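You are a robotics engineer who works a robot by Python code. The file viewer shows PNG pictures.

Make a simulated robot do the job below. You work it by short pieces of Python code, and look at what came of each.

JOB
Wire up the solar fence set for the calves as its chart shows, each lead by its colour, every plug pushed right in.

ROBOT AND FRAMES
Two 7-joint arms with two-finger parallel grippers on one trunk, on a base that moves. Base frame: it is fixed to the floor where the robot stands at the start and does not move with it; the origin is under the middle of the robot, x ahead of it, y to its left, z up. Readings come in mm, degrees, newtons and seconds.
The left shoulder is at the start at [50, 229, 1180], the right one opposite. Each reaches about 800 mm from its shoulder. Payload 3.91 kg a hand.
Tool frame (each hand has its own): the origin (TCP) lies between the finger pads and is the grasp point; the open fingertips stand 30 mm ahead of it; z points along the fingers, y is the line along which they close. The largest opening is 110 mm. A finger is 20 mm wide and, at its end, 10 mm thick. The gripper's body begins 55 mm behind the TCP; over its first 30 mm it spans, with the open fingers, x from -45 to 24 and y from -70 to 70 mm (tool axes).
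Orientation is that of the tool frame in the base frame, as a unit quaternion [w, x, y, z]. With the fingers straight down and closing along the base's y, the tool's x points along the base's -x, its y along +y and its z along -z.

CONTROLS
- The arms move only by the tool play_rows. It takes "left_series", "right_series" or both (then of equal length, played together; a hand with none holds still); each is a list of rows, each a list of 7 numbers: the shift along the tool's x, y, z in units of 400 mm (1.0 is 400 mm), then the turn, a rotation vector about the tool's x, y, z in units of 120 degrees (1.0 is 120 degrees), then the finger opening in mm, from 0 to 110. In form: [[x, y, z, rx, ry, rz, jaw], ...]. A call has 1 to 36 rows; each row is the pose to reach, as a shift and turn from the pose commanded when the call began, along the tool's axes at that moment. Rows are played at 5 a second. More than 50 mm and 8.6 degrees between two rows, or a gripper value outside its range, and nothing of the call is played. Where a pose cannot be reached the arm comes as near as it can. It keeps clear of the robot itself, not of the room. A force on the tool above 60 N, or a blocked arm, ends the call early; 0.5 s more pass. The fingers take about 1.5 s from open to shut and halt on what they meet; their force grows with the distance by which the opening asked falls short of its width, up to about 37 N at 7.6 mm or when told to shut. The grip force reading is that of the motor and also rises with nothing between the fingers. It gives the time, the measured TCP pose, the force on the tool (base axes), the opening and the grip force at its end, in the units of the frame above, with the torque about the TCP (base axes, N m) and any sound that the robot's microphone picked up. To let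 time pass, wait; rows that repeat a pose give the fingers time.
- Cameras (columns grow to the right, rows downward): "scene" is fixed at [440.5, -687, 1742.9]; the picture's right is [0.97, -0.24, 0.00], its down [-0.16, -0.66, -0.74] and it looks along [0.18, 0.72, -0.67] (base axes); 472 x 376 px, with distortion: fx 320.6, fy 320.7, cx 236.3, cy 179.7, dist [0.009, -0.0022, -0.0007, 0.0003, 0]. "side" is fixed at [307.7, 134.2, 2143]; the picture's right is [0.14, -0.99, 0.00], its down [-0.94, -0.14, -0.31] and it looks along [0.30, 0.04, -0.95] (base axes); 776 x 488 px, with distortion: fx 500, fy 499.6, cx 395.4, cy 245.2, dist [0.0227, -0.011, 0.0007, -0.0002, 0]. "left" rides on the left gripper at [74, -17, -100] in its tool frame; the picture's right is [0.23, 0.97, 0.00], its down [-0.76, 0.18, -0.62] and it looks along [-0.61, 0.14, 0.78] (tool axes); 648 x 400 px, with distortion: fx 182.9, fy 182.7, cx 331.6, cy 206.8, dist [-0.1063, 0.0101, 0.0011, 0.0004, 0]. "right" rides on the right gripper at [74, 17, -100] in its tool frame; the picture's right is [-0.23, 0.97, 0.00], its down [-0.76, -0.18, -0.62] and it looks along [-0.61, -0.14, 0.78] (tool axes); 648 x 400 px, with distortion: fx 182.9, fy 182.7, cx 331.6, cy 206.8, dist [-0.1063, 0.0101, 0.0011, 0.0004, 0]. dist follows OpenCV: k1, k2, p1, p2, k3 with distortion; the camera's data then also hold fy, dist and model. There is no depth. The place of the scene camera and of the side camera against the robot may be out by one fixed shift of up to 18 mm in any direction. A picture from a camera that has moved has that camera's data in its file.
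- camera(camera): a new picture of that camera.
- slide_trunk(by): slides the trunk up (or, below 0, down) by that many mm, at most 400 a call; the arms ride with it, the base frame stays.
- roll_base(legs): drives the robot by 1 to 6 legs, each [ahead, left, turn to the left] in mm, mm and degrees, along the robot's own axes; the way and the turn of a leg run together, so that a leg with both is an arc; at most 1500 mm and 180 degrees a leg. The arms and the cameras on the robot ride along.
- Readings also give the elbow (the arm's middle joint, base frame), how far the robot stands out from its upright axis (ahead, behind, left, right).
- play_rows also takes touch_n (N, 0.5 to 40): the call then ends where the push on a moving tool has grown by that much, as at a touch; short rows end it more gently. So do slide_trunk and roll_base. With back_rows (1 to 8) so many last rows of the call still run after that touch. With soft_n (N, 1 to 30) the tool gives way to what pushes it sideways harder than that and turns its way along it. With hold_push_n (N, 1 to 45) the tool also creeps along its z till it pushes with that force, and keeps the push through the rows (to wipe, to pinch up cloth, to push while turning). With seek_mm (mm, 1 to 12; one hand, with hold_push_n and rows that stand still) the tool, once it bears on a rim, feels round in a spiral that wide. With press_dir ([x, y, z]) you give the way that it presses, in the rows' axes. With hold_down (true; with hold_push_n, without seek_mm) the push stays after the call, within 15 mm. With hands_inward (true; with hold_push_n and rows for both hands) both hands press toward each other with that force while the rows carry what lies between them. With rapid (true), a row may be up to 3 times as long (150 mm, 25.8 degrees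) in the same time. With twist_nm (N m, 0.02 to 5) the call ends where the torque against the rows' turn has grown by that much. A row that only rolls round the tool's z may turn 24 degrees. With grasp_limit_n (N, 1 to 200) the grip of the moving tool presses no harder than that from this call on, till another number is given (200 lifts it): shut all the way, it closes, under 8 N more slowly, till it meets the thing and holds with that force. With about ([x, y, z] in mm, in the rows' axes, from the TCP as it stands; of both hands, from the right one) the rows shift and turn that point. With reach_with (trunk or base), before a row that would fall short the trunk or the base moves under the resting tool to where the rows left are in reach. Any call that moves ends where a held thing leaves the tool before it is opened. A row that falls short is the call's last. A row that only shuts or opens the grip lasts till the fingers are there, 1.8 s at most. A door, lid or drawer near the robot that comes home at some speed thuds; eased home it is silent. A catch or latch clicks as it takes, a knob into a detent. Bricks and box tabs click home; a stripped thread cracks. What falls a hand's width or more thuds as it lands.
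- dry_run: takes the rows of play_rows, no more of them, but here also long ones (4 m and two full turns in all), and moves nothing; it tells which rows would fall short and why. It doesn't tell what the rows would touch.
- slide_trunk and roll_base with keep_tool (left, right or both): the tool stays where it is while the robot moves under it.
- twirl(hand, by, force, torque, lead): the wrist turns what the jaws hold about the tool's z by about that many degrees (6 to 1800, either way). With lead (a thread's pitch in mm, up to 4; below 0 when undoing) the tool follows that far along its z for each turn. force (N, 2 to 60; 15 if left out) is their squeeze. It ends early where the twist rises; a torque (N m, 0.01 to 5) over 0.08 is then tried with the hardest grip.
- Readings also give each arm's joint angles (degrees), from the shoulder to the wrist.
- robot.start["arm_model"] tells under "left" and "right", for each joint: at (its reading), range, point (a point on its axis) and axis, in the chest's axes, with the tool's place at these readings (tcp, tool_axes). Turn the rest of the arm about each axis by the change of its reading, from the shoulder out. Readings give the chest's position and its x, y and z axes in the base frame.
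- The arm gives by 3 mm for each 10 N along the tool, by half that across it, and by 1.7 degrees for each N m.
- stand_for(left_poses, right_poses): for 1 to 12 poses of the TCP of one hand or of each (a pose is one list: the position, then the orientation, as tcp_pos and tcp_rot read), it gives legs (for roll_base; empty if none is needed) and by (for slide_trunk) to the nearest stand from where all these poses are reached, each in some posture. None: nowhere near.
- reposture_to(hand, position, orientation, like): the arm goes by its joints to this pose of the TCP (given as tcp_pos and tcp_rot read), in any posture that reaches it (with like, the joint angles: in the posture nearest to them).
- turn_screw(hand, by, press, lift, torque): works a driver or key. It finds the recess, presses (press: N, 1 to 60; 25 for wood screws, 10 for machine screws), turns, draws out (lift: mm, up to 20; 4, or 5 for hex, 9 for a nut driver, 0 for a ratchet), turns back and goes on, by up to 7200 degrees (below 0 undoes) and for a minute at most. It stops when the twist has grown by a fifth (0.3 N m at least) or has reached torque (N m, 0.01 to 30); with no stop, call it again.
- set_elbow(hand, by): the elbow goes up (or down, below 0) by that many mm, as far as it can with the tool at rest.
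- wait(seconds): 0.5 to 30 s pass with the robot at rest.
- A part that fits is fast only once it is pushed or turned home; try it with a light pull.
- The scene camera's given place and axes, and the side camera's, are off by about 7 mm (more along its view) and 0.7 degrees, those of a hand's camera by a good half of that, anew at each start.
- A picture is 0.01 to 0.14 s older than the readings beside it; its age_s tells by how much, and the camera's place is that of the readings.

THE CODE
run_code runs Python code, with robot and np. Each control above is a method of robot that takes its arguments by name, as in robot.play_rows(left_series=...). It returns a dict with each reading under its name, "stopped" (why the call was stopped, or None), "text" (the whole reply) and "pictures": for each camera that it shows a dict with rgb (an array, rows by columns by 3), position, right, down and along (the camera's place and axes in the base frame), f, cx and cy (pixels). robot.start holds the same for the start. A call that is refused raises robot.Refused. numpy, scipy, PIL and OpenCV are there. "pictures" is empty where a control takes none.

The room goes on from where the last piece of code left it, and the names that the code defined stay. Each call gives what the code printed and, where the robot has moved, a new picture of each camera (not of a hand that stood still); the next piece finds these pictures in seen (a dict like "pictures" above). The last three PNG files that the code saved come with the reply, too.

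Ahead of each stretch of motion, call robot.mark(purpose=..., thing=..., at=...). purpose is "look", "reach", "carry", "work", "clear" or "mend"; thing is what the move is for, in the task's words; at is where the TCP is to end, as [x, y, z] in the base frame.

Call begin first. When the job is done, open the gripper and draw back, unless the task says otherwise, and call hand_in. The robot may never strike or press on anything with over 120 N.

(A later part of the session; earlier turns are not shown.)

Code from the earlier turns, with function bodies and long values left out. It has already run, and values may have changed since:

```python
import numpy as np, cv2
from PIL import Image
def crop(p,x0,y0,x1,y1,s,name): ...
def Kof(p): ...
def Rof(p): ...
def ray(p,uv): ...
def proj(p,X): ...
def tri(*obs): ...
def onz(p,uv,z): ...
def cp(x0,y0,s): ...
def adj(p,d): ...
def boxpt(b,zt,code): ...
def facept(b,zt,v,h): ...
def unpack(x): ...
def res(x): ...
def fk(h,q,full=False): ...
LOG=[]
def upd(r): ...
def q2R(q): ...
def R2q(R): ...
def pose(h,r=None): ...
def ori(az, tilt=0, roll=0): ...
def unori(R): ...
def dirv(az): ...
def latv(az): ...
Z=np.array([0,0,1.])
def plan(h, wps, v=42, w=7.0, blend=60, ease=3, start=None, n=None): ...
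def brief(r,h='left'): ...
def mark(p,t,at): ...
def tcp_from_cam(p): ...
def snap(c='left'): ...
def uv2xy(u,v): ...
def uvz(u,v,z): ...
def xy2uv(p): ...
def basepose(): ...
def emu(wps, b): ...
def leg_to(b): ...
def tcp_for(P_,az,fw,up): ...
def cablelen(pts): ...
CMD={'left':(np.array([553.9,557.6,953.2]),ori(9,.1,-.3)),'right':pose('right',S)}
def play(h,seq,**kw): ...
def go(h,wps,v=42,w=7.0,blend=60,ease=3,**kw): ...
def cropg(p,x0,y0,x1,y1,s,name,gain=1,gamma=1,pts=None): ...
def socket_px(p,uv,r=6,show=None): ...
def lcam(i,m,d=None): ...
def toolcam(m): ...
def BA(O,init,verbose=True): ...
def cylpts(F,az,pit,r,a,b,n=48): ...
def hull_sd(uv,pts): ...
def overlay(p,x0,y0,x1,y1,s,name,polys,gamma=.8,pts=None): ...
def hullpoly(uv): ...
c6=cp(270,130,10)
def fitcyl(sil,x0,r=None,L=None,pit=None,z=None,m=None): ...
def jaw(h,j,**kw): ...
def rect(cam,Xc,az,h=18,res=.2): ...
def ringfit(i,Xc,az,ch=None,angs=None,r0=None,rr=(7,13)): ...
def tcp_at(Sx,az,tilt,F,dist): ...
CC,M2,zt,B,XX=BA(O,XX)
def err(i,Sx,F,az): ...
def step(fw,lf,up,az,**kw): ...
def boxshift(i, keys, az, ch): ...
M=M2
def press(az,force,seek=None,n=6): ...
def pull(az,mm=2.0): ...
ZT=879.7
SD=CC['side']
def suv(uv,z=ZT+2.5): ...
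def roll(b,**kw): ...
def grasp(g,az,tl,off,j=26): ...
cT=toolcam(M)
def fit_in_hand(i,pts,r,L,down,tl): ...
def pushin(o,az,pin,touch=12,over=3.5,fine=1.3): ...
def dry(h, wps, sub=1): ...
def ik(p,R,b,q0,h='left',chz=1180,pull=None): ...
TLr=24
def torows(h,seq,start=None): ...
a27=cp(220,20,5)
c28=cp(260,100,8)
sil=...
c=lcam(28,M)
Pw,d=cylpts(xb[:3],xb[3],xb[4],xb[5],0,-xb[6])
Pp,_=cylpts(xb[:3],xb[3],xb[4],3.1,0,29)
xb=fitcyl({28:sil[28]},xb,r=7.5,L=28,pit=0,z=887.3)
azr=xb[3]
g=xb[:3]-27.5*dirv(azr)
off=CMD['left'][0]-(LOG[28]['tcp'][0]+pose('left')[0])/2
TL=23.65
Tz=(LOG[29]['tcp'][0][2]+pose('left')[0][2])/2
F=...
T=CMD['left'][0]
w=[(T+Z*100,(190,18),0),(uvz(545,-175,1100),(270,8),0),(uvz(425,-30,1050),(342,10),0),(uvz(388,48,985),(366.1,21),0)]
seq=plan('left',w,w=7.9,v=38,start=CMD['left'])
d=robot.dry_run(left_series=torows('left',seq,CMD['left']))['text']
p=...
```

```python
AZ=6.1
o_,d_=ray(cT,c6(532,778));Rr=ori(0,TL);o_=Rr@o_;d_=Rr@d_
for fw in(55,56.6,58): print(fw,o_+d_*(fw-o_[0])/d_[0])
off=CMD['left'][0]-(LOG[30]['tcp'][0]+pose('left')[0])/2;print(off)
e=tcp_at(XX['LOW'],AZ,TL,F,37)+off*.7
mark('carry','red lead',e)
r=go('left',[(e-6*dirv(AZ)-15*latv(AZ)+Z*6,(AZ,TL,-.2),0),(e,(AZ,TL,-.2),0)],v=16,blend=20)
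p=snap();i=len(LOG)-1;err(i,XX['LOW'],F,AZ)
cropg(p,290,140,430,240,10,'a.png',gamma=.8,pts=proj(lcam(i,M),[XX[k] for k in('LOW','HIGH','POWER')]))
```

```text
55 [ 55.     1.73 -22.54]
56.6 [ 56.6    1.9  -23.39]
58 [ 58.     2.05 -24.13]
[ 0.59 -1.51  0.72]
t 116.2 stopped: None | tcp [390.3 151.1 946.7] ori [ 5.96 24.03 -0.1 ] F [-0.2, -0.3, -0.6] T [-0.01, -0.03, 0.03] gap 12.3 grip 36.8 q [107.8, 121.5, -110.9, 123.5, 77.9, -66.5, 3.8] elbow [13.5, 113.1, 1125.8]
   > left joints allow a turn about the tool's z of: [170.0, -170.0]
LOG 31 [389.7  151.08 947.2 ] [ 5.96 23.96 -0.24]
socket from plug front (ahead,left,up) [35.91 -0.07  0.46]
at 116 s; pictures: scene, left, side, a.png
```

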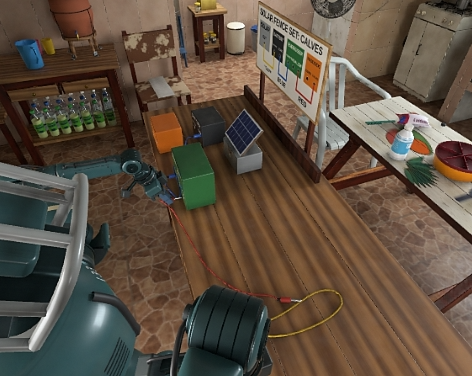

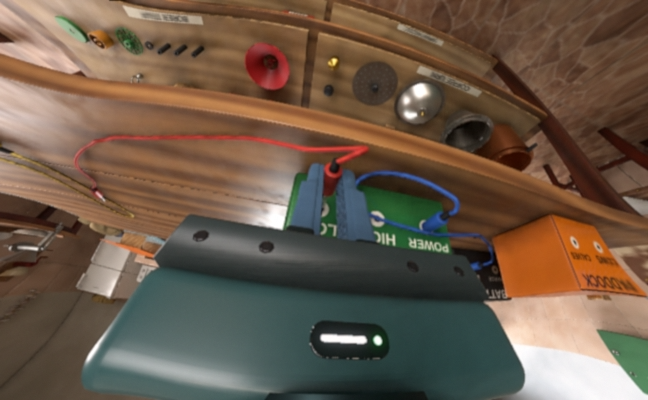

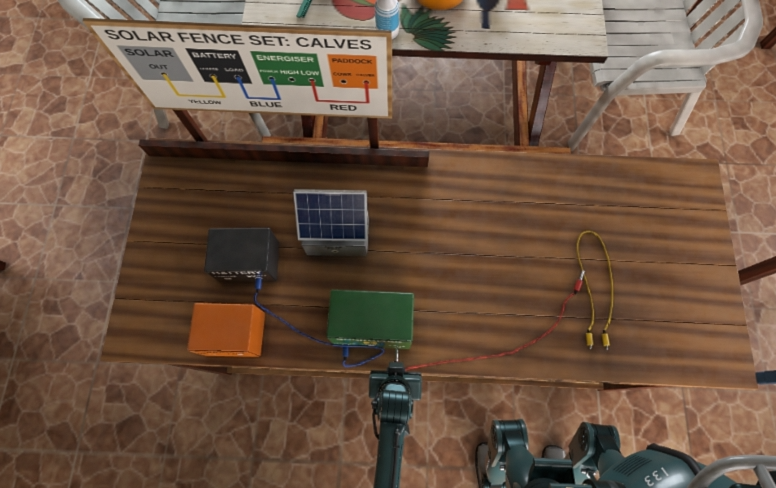

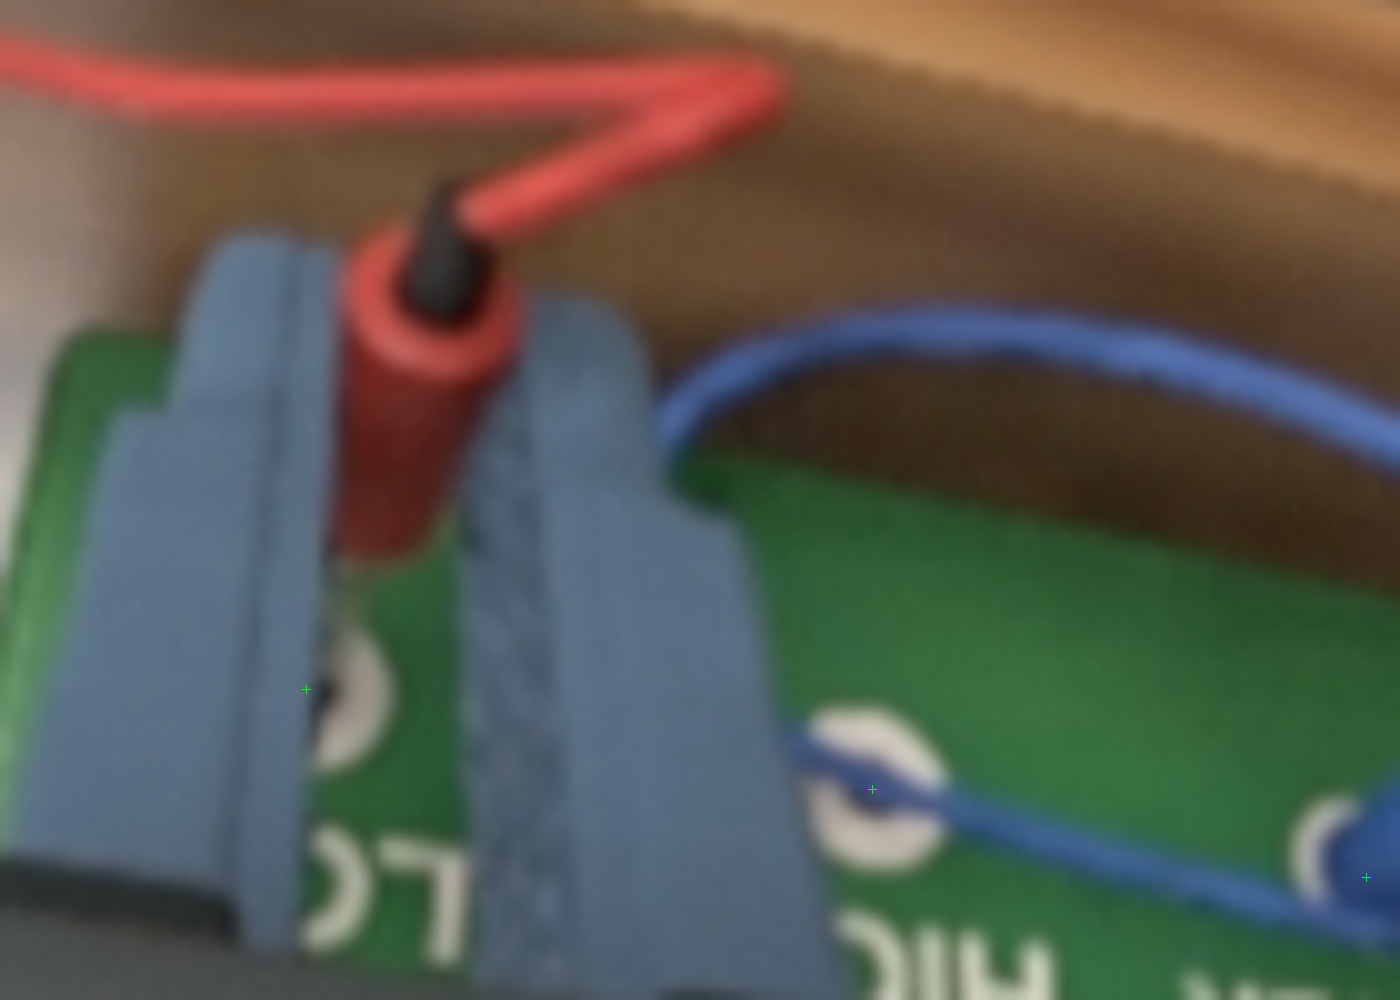

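```python
uv,vis,Xc=ringfit(i,XX['LOW'],AZ,ch=[1,0,1],angs=np.arange(135,262,4),r0=9.3)
uv,vis2,Xh=ringfit(i,XX['HIGH'],AZ,ch=[1,0,0],angs=np.r_[50:130:4,225:315:4],r0=9.3)
Image.fromarray(np.hstack([vis,vis2])).save('b.png')
o=err(i,XX['LOW']+((Xc-XX['LOW'])+(Xh-XX['HIGH']))/2,F,AZ)
mark('work','red lead',tcp_at(XX['LOW'],AZ,TL,F,0))
r=pushin(o,AZ,30,touch=9,over=3,fine=1.8)
p=snap();i=len(LOG)-1;err(i,XX['LOW'],F,AZ)
cropg(p,290,140,430,240,10,'a.png',gamma=.8,pts=proj(lcam(i,M),[XX[k] for k in('LOW','HIGH','POWER')]))
```

```text
ring 31 right,down,r [ 0.43 -0.01  9.3 ] [452.12 157.03 922.77]
ring 31 right,down,r [0.36 0.08 9.29] [445.32 219.03 922.86]
socket from plug front (ahead,left,up) [35.91 -0.46  0.42]
t 119.5 stopped: stopped in row 14 (left hand): the force on the tool changed by as much as was asked; the commanded pose now lies on the row's line, as far along as the tool got | tcp [411.4 153.6 949. ] ori [ 5.93 23.8  -0.2 ] F [-0.9, -0.1, 2.3] T [-0.02, -0.02, 0.0] gap 12.3 grip 37.2 q [107.5, 116.5, -111.3, 121.1, 78.1, -65.7, 6.5] elbow [37.8, 128.2, 1131.7]
   > left joints allow a turn about the tool's z of: [180.0, -170.0]
   > stopped in row 14 (left hand): the force on the tool changed by as much as was asked; the commanded pose now lies on the row's line, as far along as the tool got
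LOG 32 [411.56 154.58 948.3 ] [ 5.93 23.56 -0.07]
socket from plug front (ahead,left,up) [13.98 -1.29 -0.44]
at 120 s; pictures: scene, left, side, b.png, a.png
```

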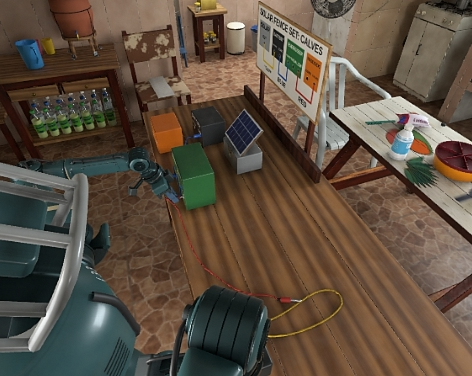

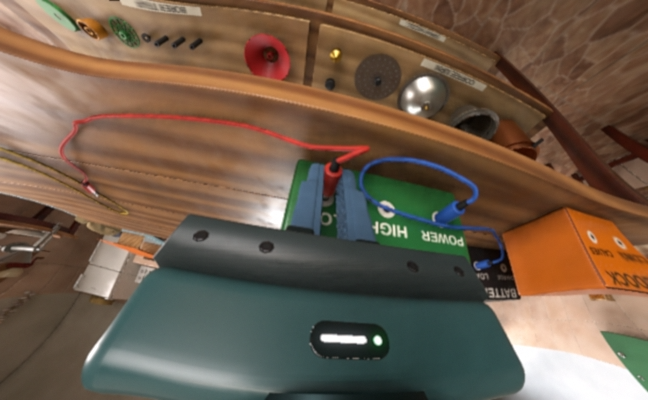

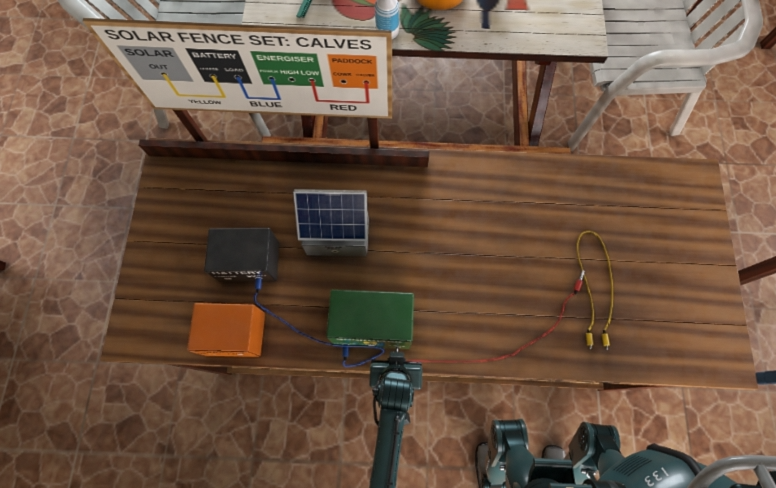

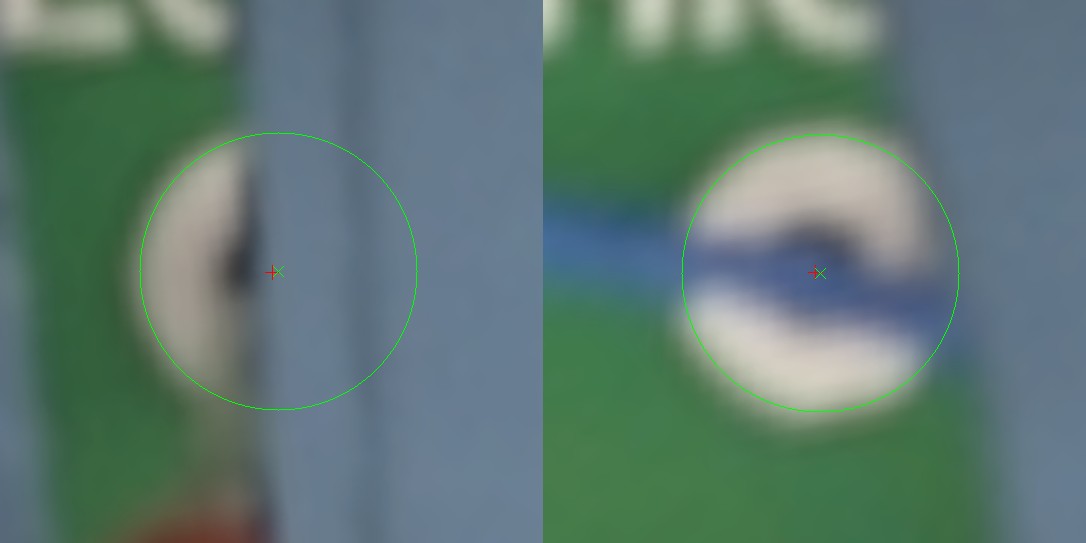

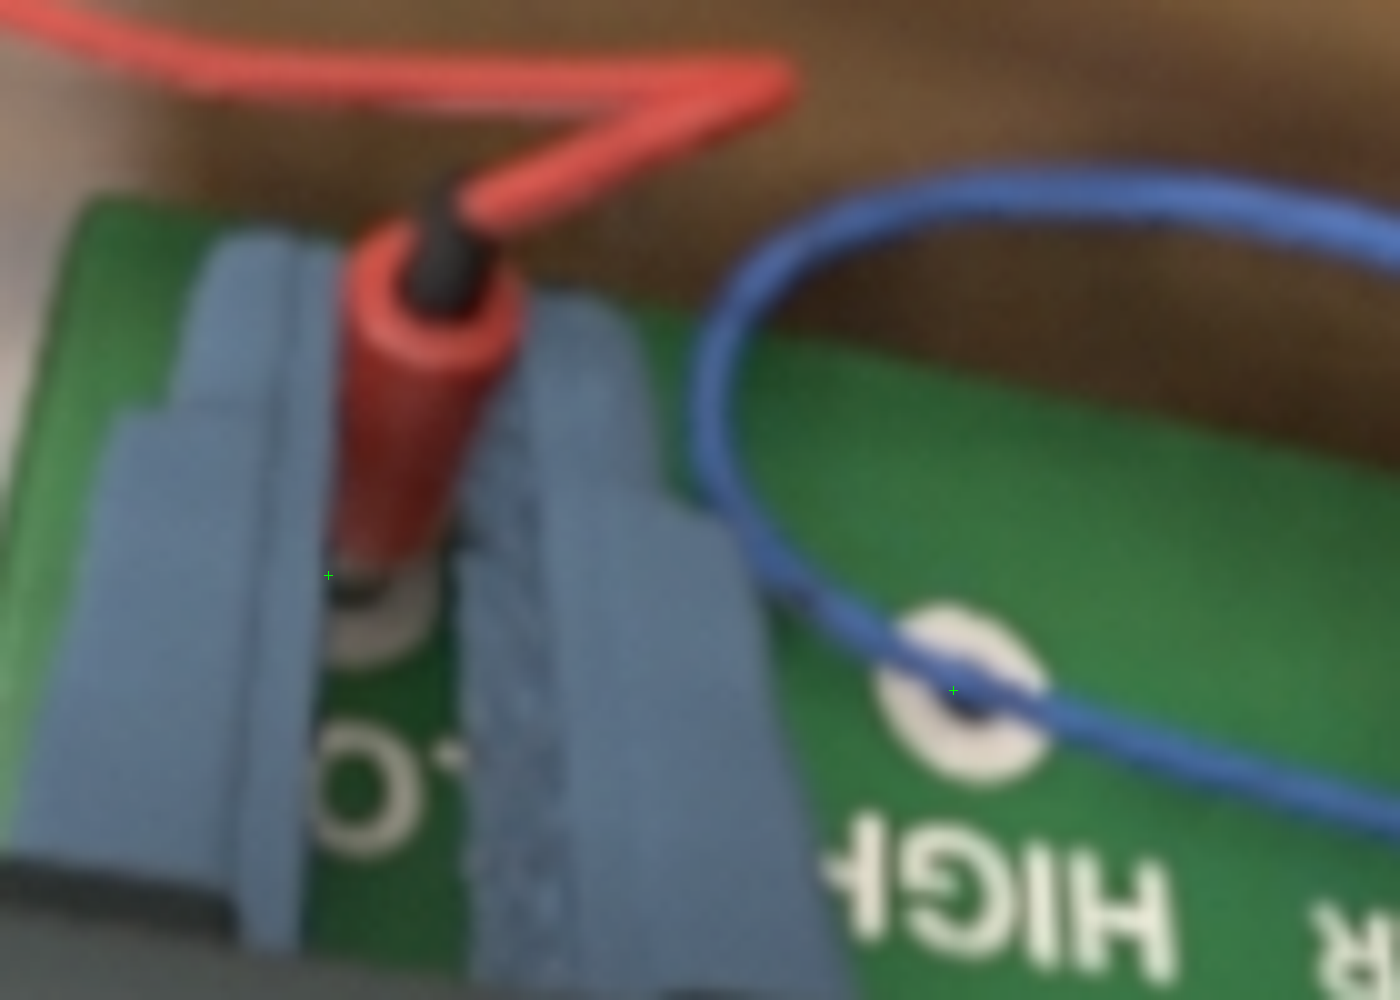

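```python
p0,R0=CMD['left']
seq=[(p0+dirv(AZ)*s,R0,0) for s in [2,4,6,8,10,11.5,13,14.5,15.5,16.5,17.3,17.3]]
r=play('left',seq,touch_n=24)
p=snap();i=len(LOG)-1;err(i,XX['LOW'],F,AZ)
uv,vis2,Xh=ringfit(i,XX['HIGH'],AZ,ch=[1,0,0],angs=np.r_[50:130:4,225:315:4],r0=9.3)
cropg(p,290,140,430,240,10,'a.png',gamma=.8,pts=proj(lcam(i,M),[XX[k] for k in('LOW','HIGH','POWER')]))
```

```text
t 122.1 stopped: None | tcp [422.3 154.7 949.4] ori [ 6.03 23.1  -0.3 ] F [-13.1, -3.8, 5.1] T [-0.05, 0.23, -0.06] gap 12.3 grip 36.7 q [107.3, 113.4, -111.7, 119.1, 78.6, -65.5, 7.8] elbow [50.2, 132.0, 1136.2]
   > left joints allow a turn about the tool's z of: [180.0, -160.0]
   > heard: snap
LOG 33 [424.71 155.56 949.48] [ 6.01 23.07 -0.35]
socket from plug front (ahead,left,up) [ 1.01 -0.79 -1.4 ]
ring 33 right,down,r [ 0.42 -2.32  9.28] [445.32 218.97 925.26]
at 122 s; pictures: scene, left, side, a.png
```

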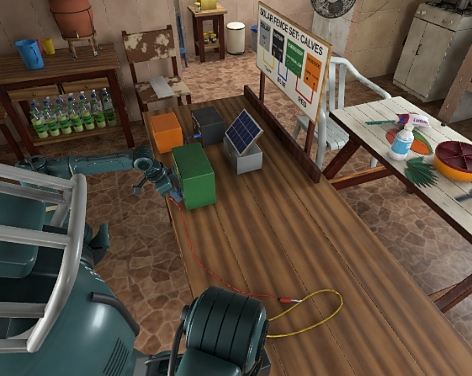

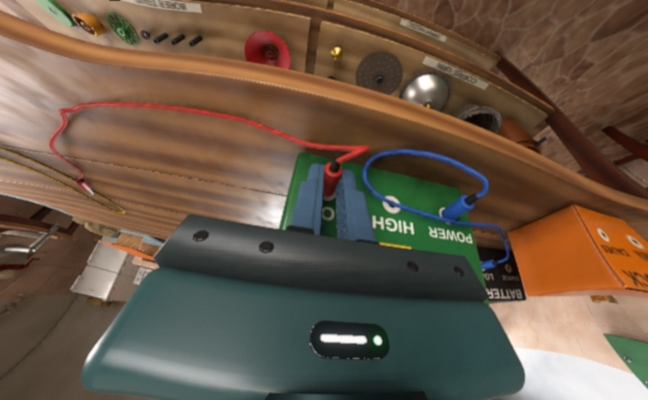

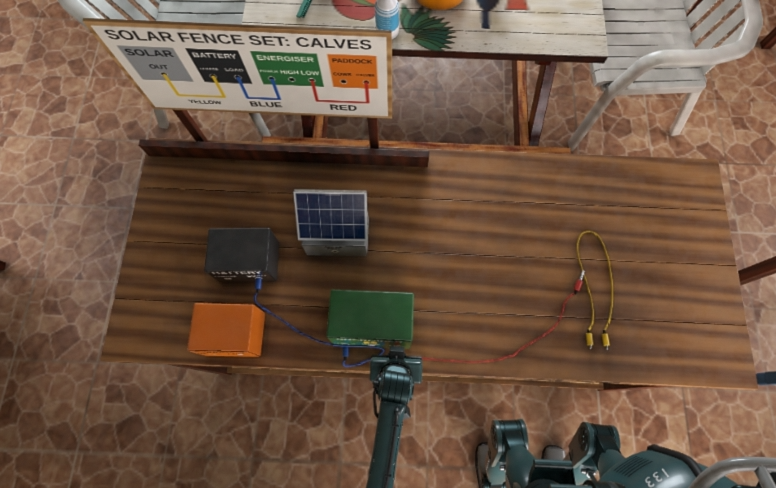

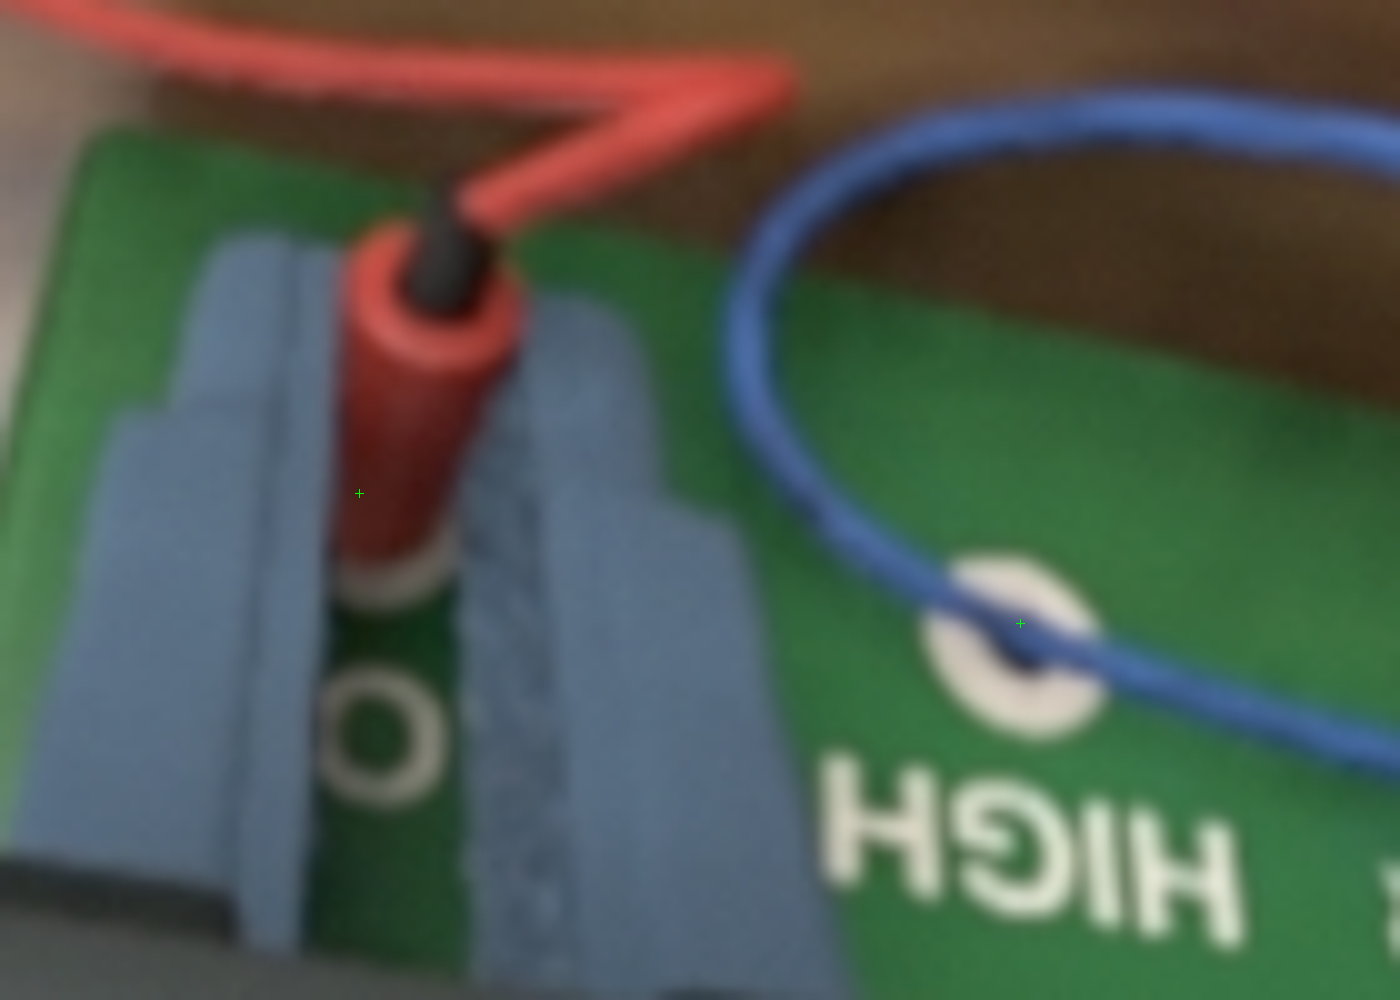

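```python
def align(i,j,box):
    # shift of picture j against picture i inside box
    x0,y0,x1,y1=box;a=cv2.cvtColor(LOG[i]['rgb'],cv2.COLOR_RGB2GRAY).astype(np.float32);b=cv2.cvtColor(LOG[j]['rgb'],cv2.COLOR_RGB2GRAY).astype(np.float32)
    W=np.array([[1,0,x0],[0,1,y0]],np.float32)
    _,W=cv2.findTransformECC(a[y0:y1,x0:x1],b,W,cv2.MOTION_TRANSLATION,(3,100,1e-6),None,1);return W[:,2]-[x0,y0]
p0,R0=CMD['left']
r=play('left',[(p0+dirv(AZ)*s,R0,0) for s in [.7,1.4,2,2,2]],touch_n=11)
p=snap();i=len(LOG)-1;err(i,XX['LOW'],F,AZ)
print('HIGH text shift',align(33,i,(372,214,416,234)),'plug shift',align(33,i,(324,160,343,180)))
a=[]
for k in(33,i):
    cropg(LOG[k],305,150,355,225,12,'t.png',gamma=.6);a.append(np.array(Image.open('t.png')))
Image.fromarray(np.hstack(a)).save('a.png')
```

```text
t 123.3 stopped: None | tcp [424.6 156.1 948.7] ori [ 6.05 22.97 -0.18] F [-14.3, -2.6, 4.9] T [-0.04, 0.3, -0.03] gap 12.3 grip 36.7 q [107.3, 113.0, -111.7, 118.9, 78.6, -65.5, 8.0] elbow [51.1, 137.4, 1136.0]
   > left joints allow a turn about the tool's z of: [180.0, -160.0]
LOG 34 [425.   155.36 948.74] [ 6.04 22.98 -0.3 ]
socket from plug front (ahead,left,up) [ 0.79 -0.59 -0.62]
HIGH text shift [ 0.78 -0.76] plug shift [-0.    0.06]
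at 123 s; pictures: scene, side, t.png, a.png
```

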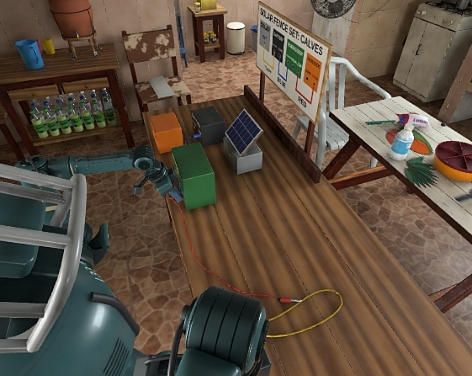

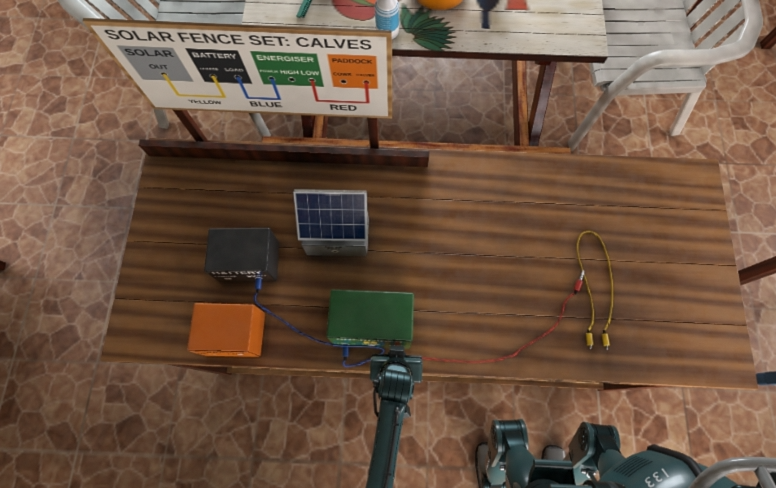

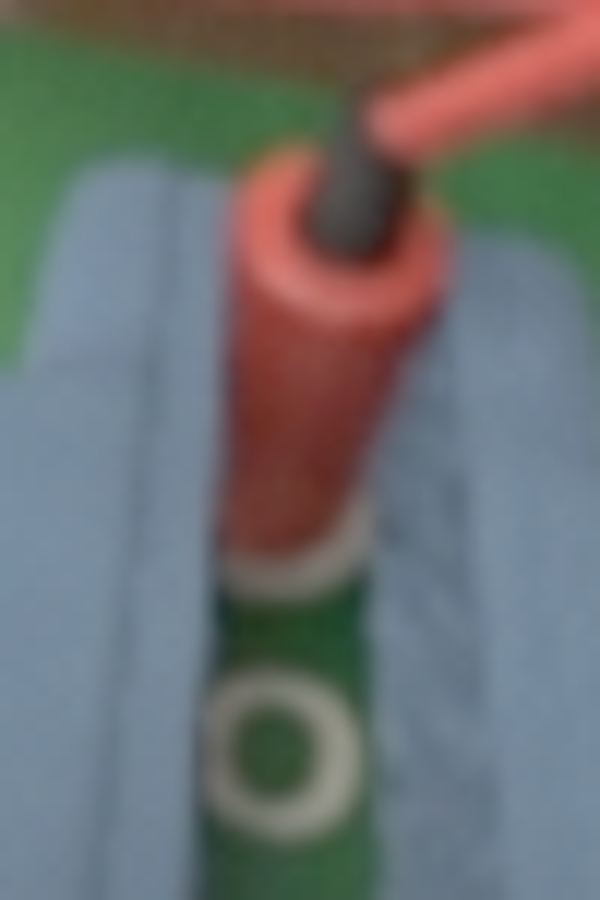

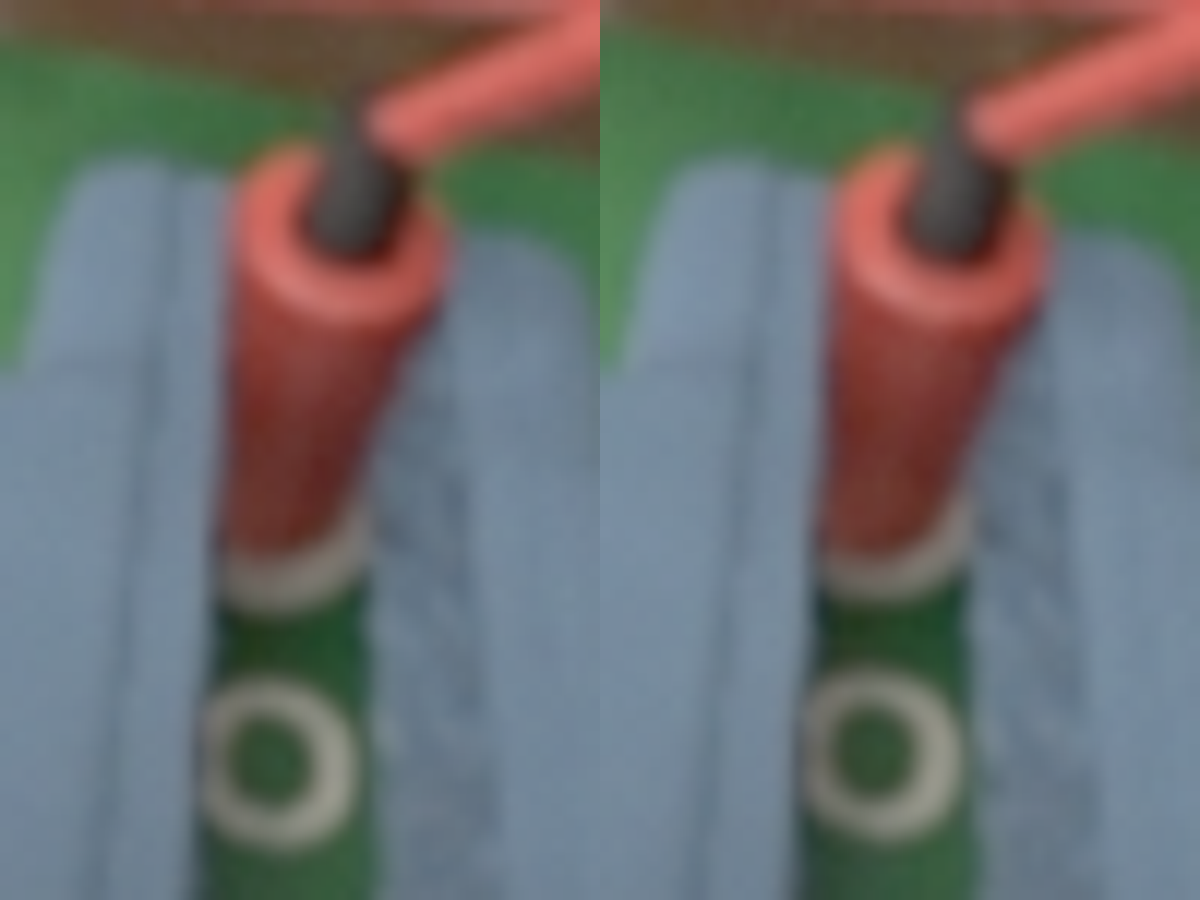

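```python
p0,R0=CMD['left']
r=play('left',[(p0+dirv(AZ)*s,R0,0) for s in [.7,1.4,2,2.5,2.5,2.5]],touch_n=8)
p=snap();i=len(LOG)-1;err(i,XX['LOW'],F,AZ)
print('HIGH text shift',align(34,i,(372,214,416,234)),'O shift',align(34,i,(323,204,335,222)),'plug shift',align(34,i,(324,160,343,180)))
a=[]
for k in(34,i):
    cropg(LOG[k],305,150,355,225,12,'t.png',gamma=.6);a.append(np.array(Image.open('t.png')))
Image.fromarray(np.hstack(a)).save('a.png')
```

```text
t 124.8 stopped: stopped in row 5 (left hand): the force on the tool changed by as much as was asked; the commanded pose now lies on the row's line, as far along as the tool got | tcp [425.7 154.7 948.7] ori [ 6.   22.62 -0.38] F [-3.7, -0.7, 2.9] T [-0.01, 0.03, 0.02] gap 12.3 grip 36.5 q [107.1, 112.6, -111.5, 118.7, 78.9, -65.7, 8.0] elbow [52.7, 135.1, 1134.7]
   > left joints allow a turn about the tool's z of: [180.0, -160.0]
   > stopped in row 5 (left hand): the force on the tool changed by as much as was asked; the commanded pose now lies on the row's line, as far along as the tool got
LOG 35 [426.43 155.35 949.24] [ 6.01 22.62 -0.4 ]
socket from plug front (ahead,left,up) [-0.48 -0.36 -0.95]
HIGH text shift [ 0.56 -0.31] O shift [-0.17 -0.27] plug shift [-0.09  0.17]
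at 125 s; pictures: scene, side, t.png, a.png
```

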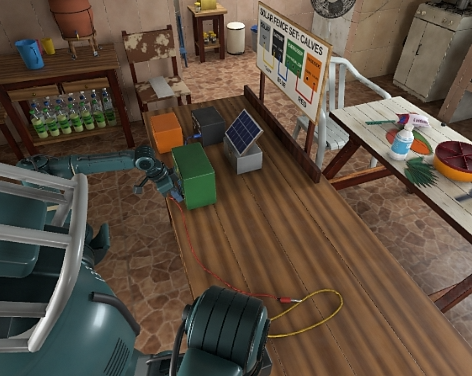

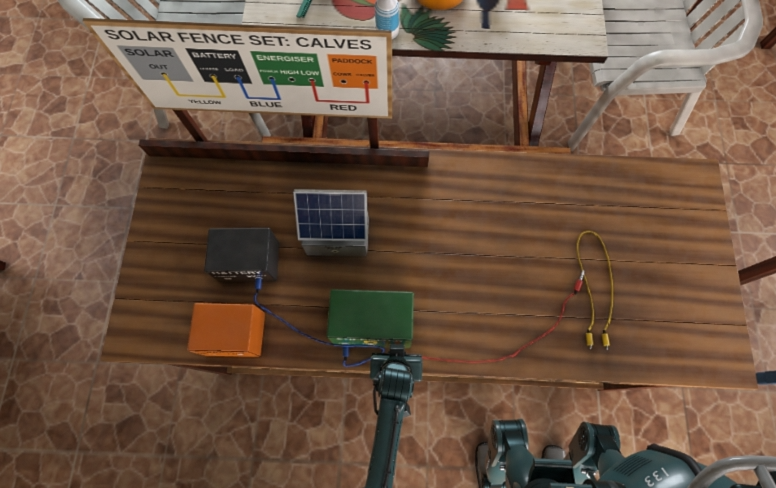

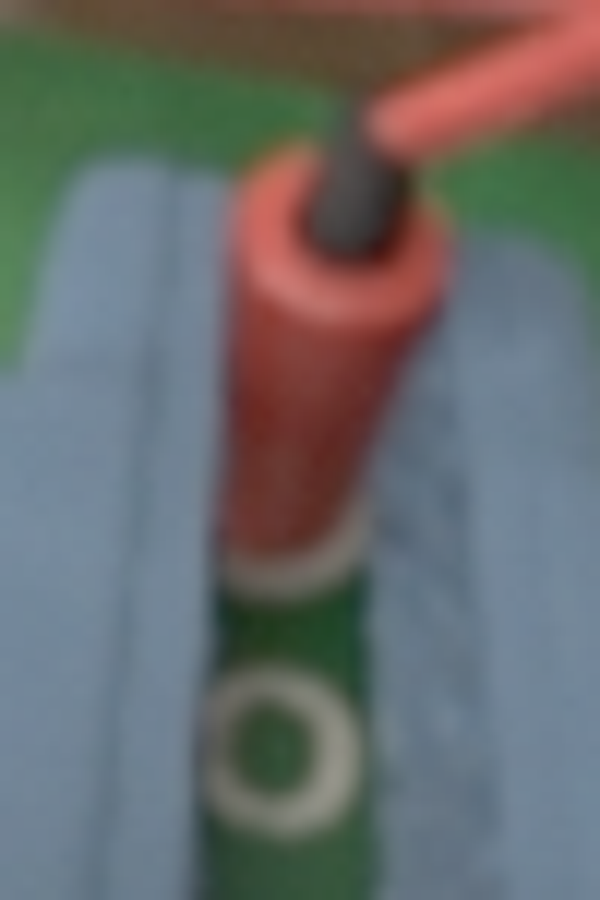

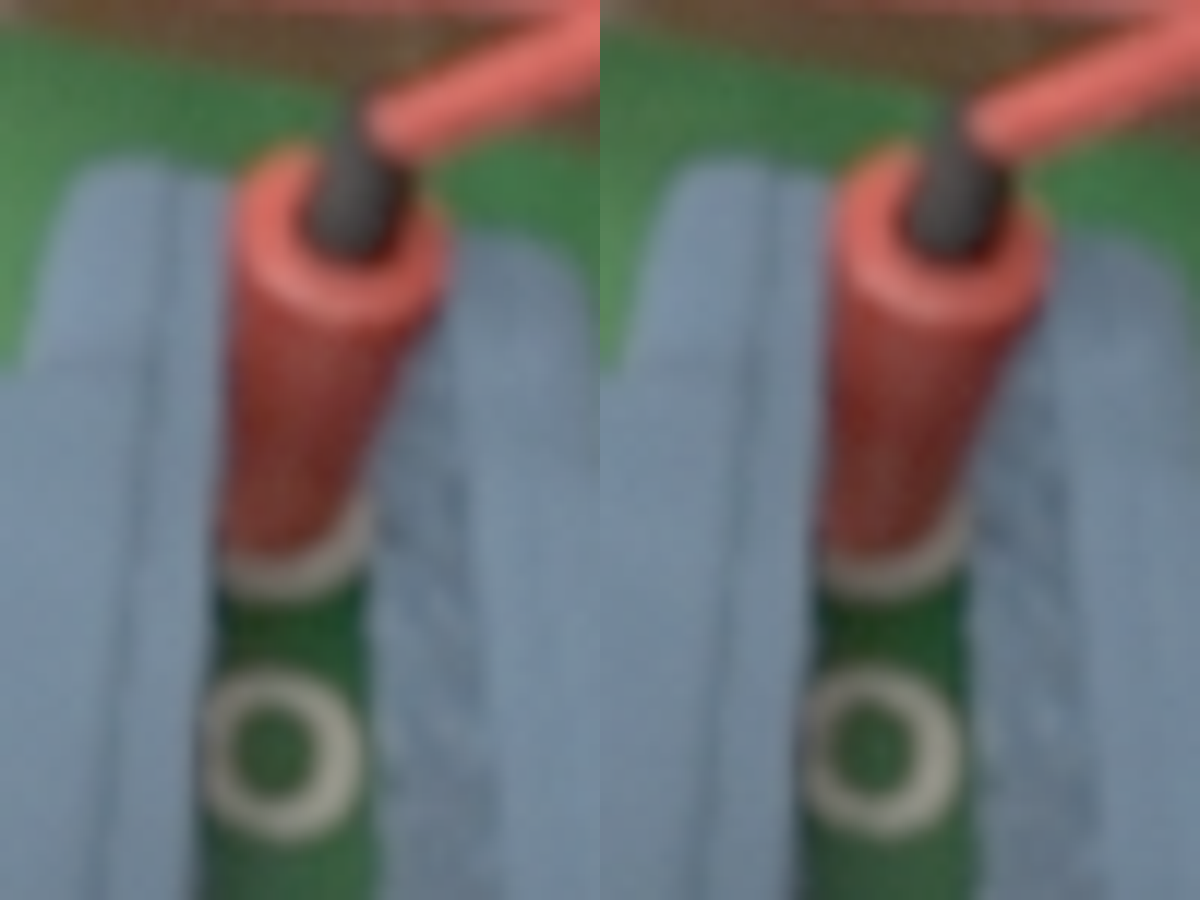

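```python
mark('work','red lead',CMD['left'][0]-2*dirv(AZ))
r=pull(AZ,2.0)
p=snap();i=len(LOG)-1;print('O shift',align(35,i,(323,204,335,222)),'plug shift',align(35,i,(324,160,343,180)))
ps=snap('side');cropg(ps,545,225,635,355,10,'a.png',gamma=.8)
pc=snap('scene');cropg(pc,255,275,355,345,12,'b.png',gamma=.8)
```

```text
t 125.9 stopped: None | tcp [425.6 154.6 948.6] ori [ 6.02 22.96 -0.29] F [0.3, 0.4, 2.6] T [0.04, -0.04, 0.07] gap 12.3 grip 37.1 q [107.0, 112.8, -111.4, 118.9, 78.7, -65.4, 8.1] elbow [50.1, 134.9, 1138.0]
   > left joints allow a turn about the tool's z of: [180.0, -160.0]
pull N 0.34080701177445466
LOG 36 [425.85 156.01 948.99] [ 6.07 22.95 -0.29]
O shift [0.06 0.12] plug shift [0.03 0.22]
at 126 s; pictures: scene, side, a.png, b.png
```

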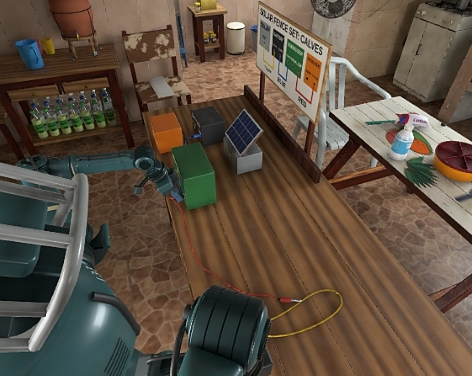

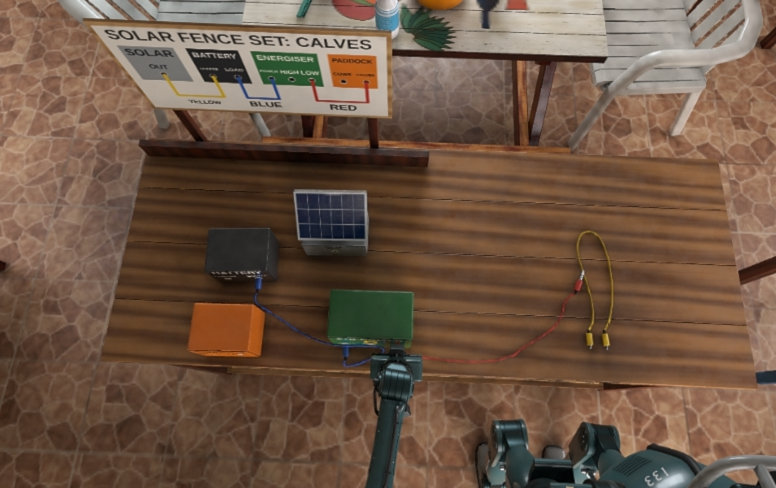

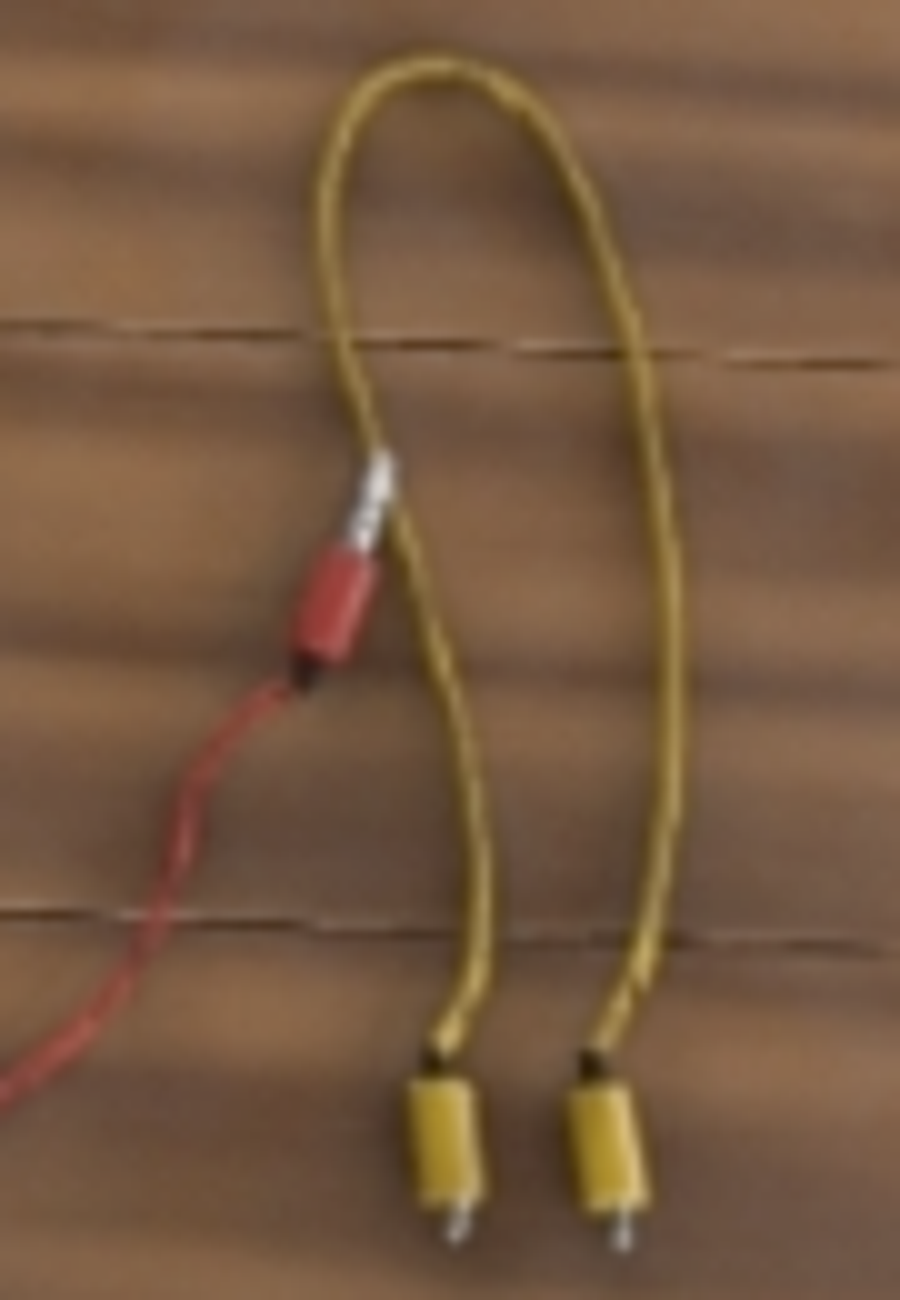

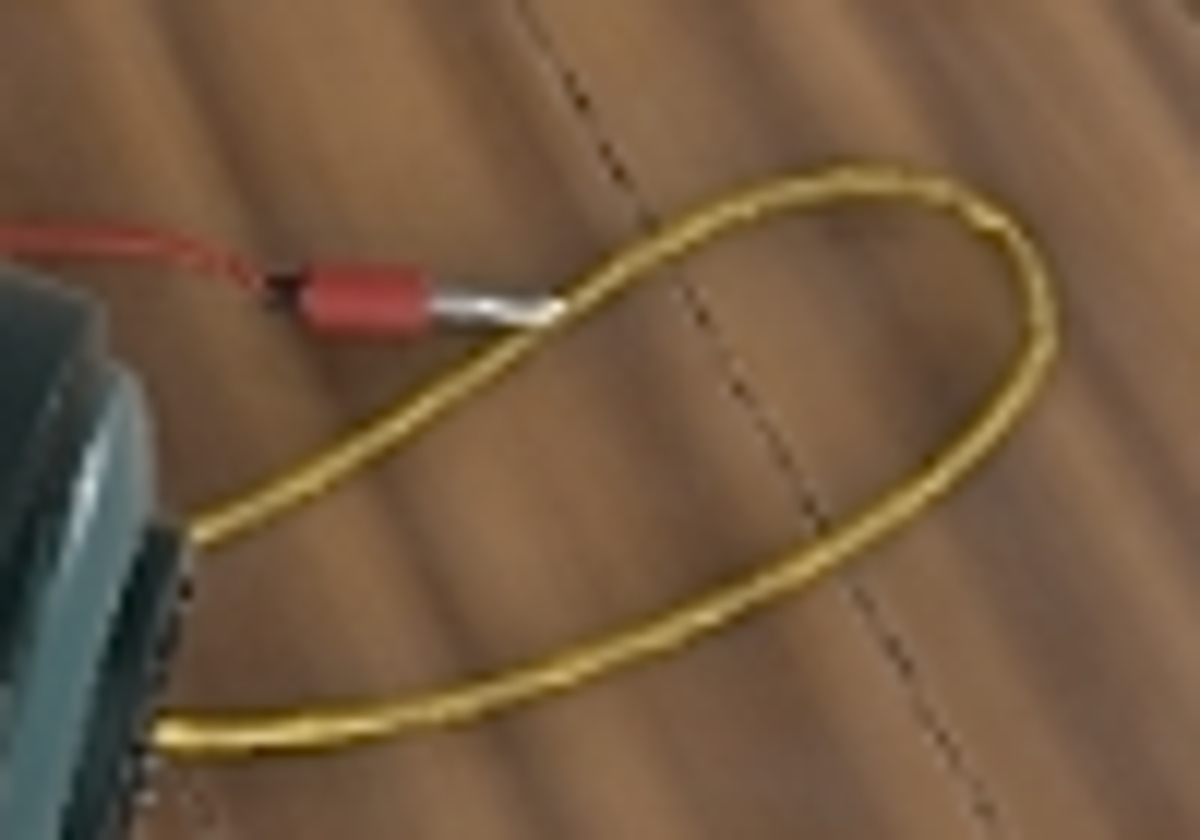

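```python
r=pull(AZ,1.2)
p=snap();i=len(LOG)-1;sh=align(35,i,(323,204,335,222));print('O shift',sh,'plug shift',align(35,i,(324,160,343,180)))
ZR=ZT+7
s10=cp(545,225,10);tp=onz(SD,s10(386,452),ZR);tl=onz(SD,s10(300,685),ZR);d=tp-tl;azr=np.degrees(np.arctan2(d[1],d[0]));print(tp,tl,azr)
g=tl+8.5*dirv(azr);g[2]=ZT+32.3
p0,R0=CMD['left']
w=[(p0-10*dirv(AZ)+Z*40,(AZ,20),28),(uvz(420,30,1060),(0,10),26),(uvz(560,-250,1040),(azr+3,20),24),(g-18*dirv(azr)+Z*48,(azr,24),23)]
seq=plan('left',w,v=40,start=CMD['left'],blend=80)
d=robot.dry_run(left_series=torows('left',seq,CMD['left']))['text'];print(d)
if 'every row' in d and abs(sh[1])<.8:
    mark('clear','red lead',w[1][0])
    r=play('left',[(p0+1*dirv(AZ),R0,28)])
    mark('reach','red lead',g)
    r=go('left',w,v=40,blend=80)
    p=snap();cropg(p,260,100,410,240,8,'a.png',gamma=.8)
```

```text
t 127.0 stopped: None | tcp [425.5 154.7 948.5] ori [ 5.89 23.21 -0.39] F [5.1, 0.0, 2.7] T [-0.01, -0.15, -0.03] gap 12.3 grip 36.6 q [106.9, 113.1, -111.4, 119.0, 78.8, -65.1, 7.8] elbow [49.7, 133.2, 1133.3]
   > left joints allow a turn about the tool's z of: [180.0, -160.0]
pull N 5.071123515079344
LOG 37 [426.96 155.48 948.51] [ 5.89 23.14 -0.4 ]
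O shift [-0.09  0.17] plug shift [-0.05  0.26]
[ 720.47 -289.94  886.7 ] [ 655.28 -270.17  886.7 ] -16.87755784061887
every row is in reach
t 128.4 stopped: None | tcp [424.2 155.1 947.4] ori [ 5.94 22.75 -0.14] F [-0.3, 0.1, -0.2] T [-0.01, -0.02, 0.01] gap 28.3 grip 0.1 q [106.7, 112.8, -111.4, 118.9, 78.7, -65.4, 8.0] elbow [53.3, 133.8, 1137.2]
   > left joints allow a turn about the tool's z of: [180.0, -160.0]
t 132.2 stopped: None | tcp [ 649.3 -268.4  958.4] ori [-16.53  23.88   0.21] F [0.1, 1.4, 0.1] T [-0.03, 0.02, -0.02] gap 23.7 grip 0.1 q [94.4, 29.3, -102.0, 103.3, 71.2, -65.4, 56.9] elbow [442.1, 17.4, 1186.2]
   > left joints allow a turn about the tool's z of: [230.0, -120.0]
LOG 38 [ 650.33 -267.26  958.43] [-16.6   23.93   0.07]
at 132 s; pictures: scene, left, side, a.png
```

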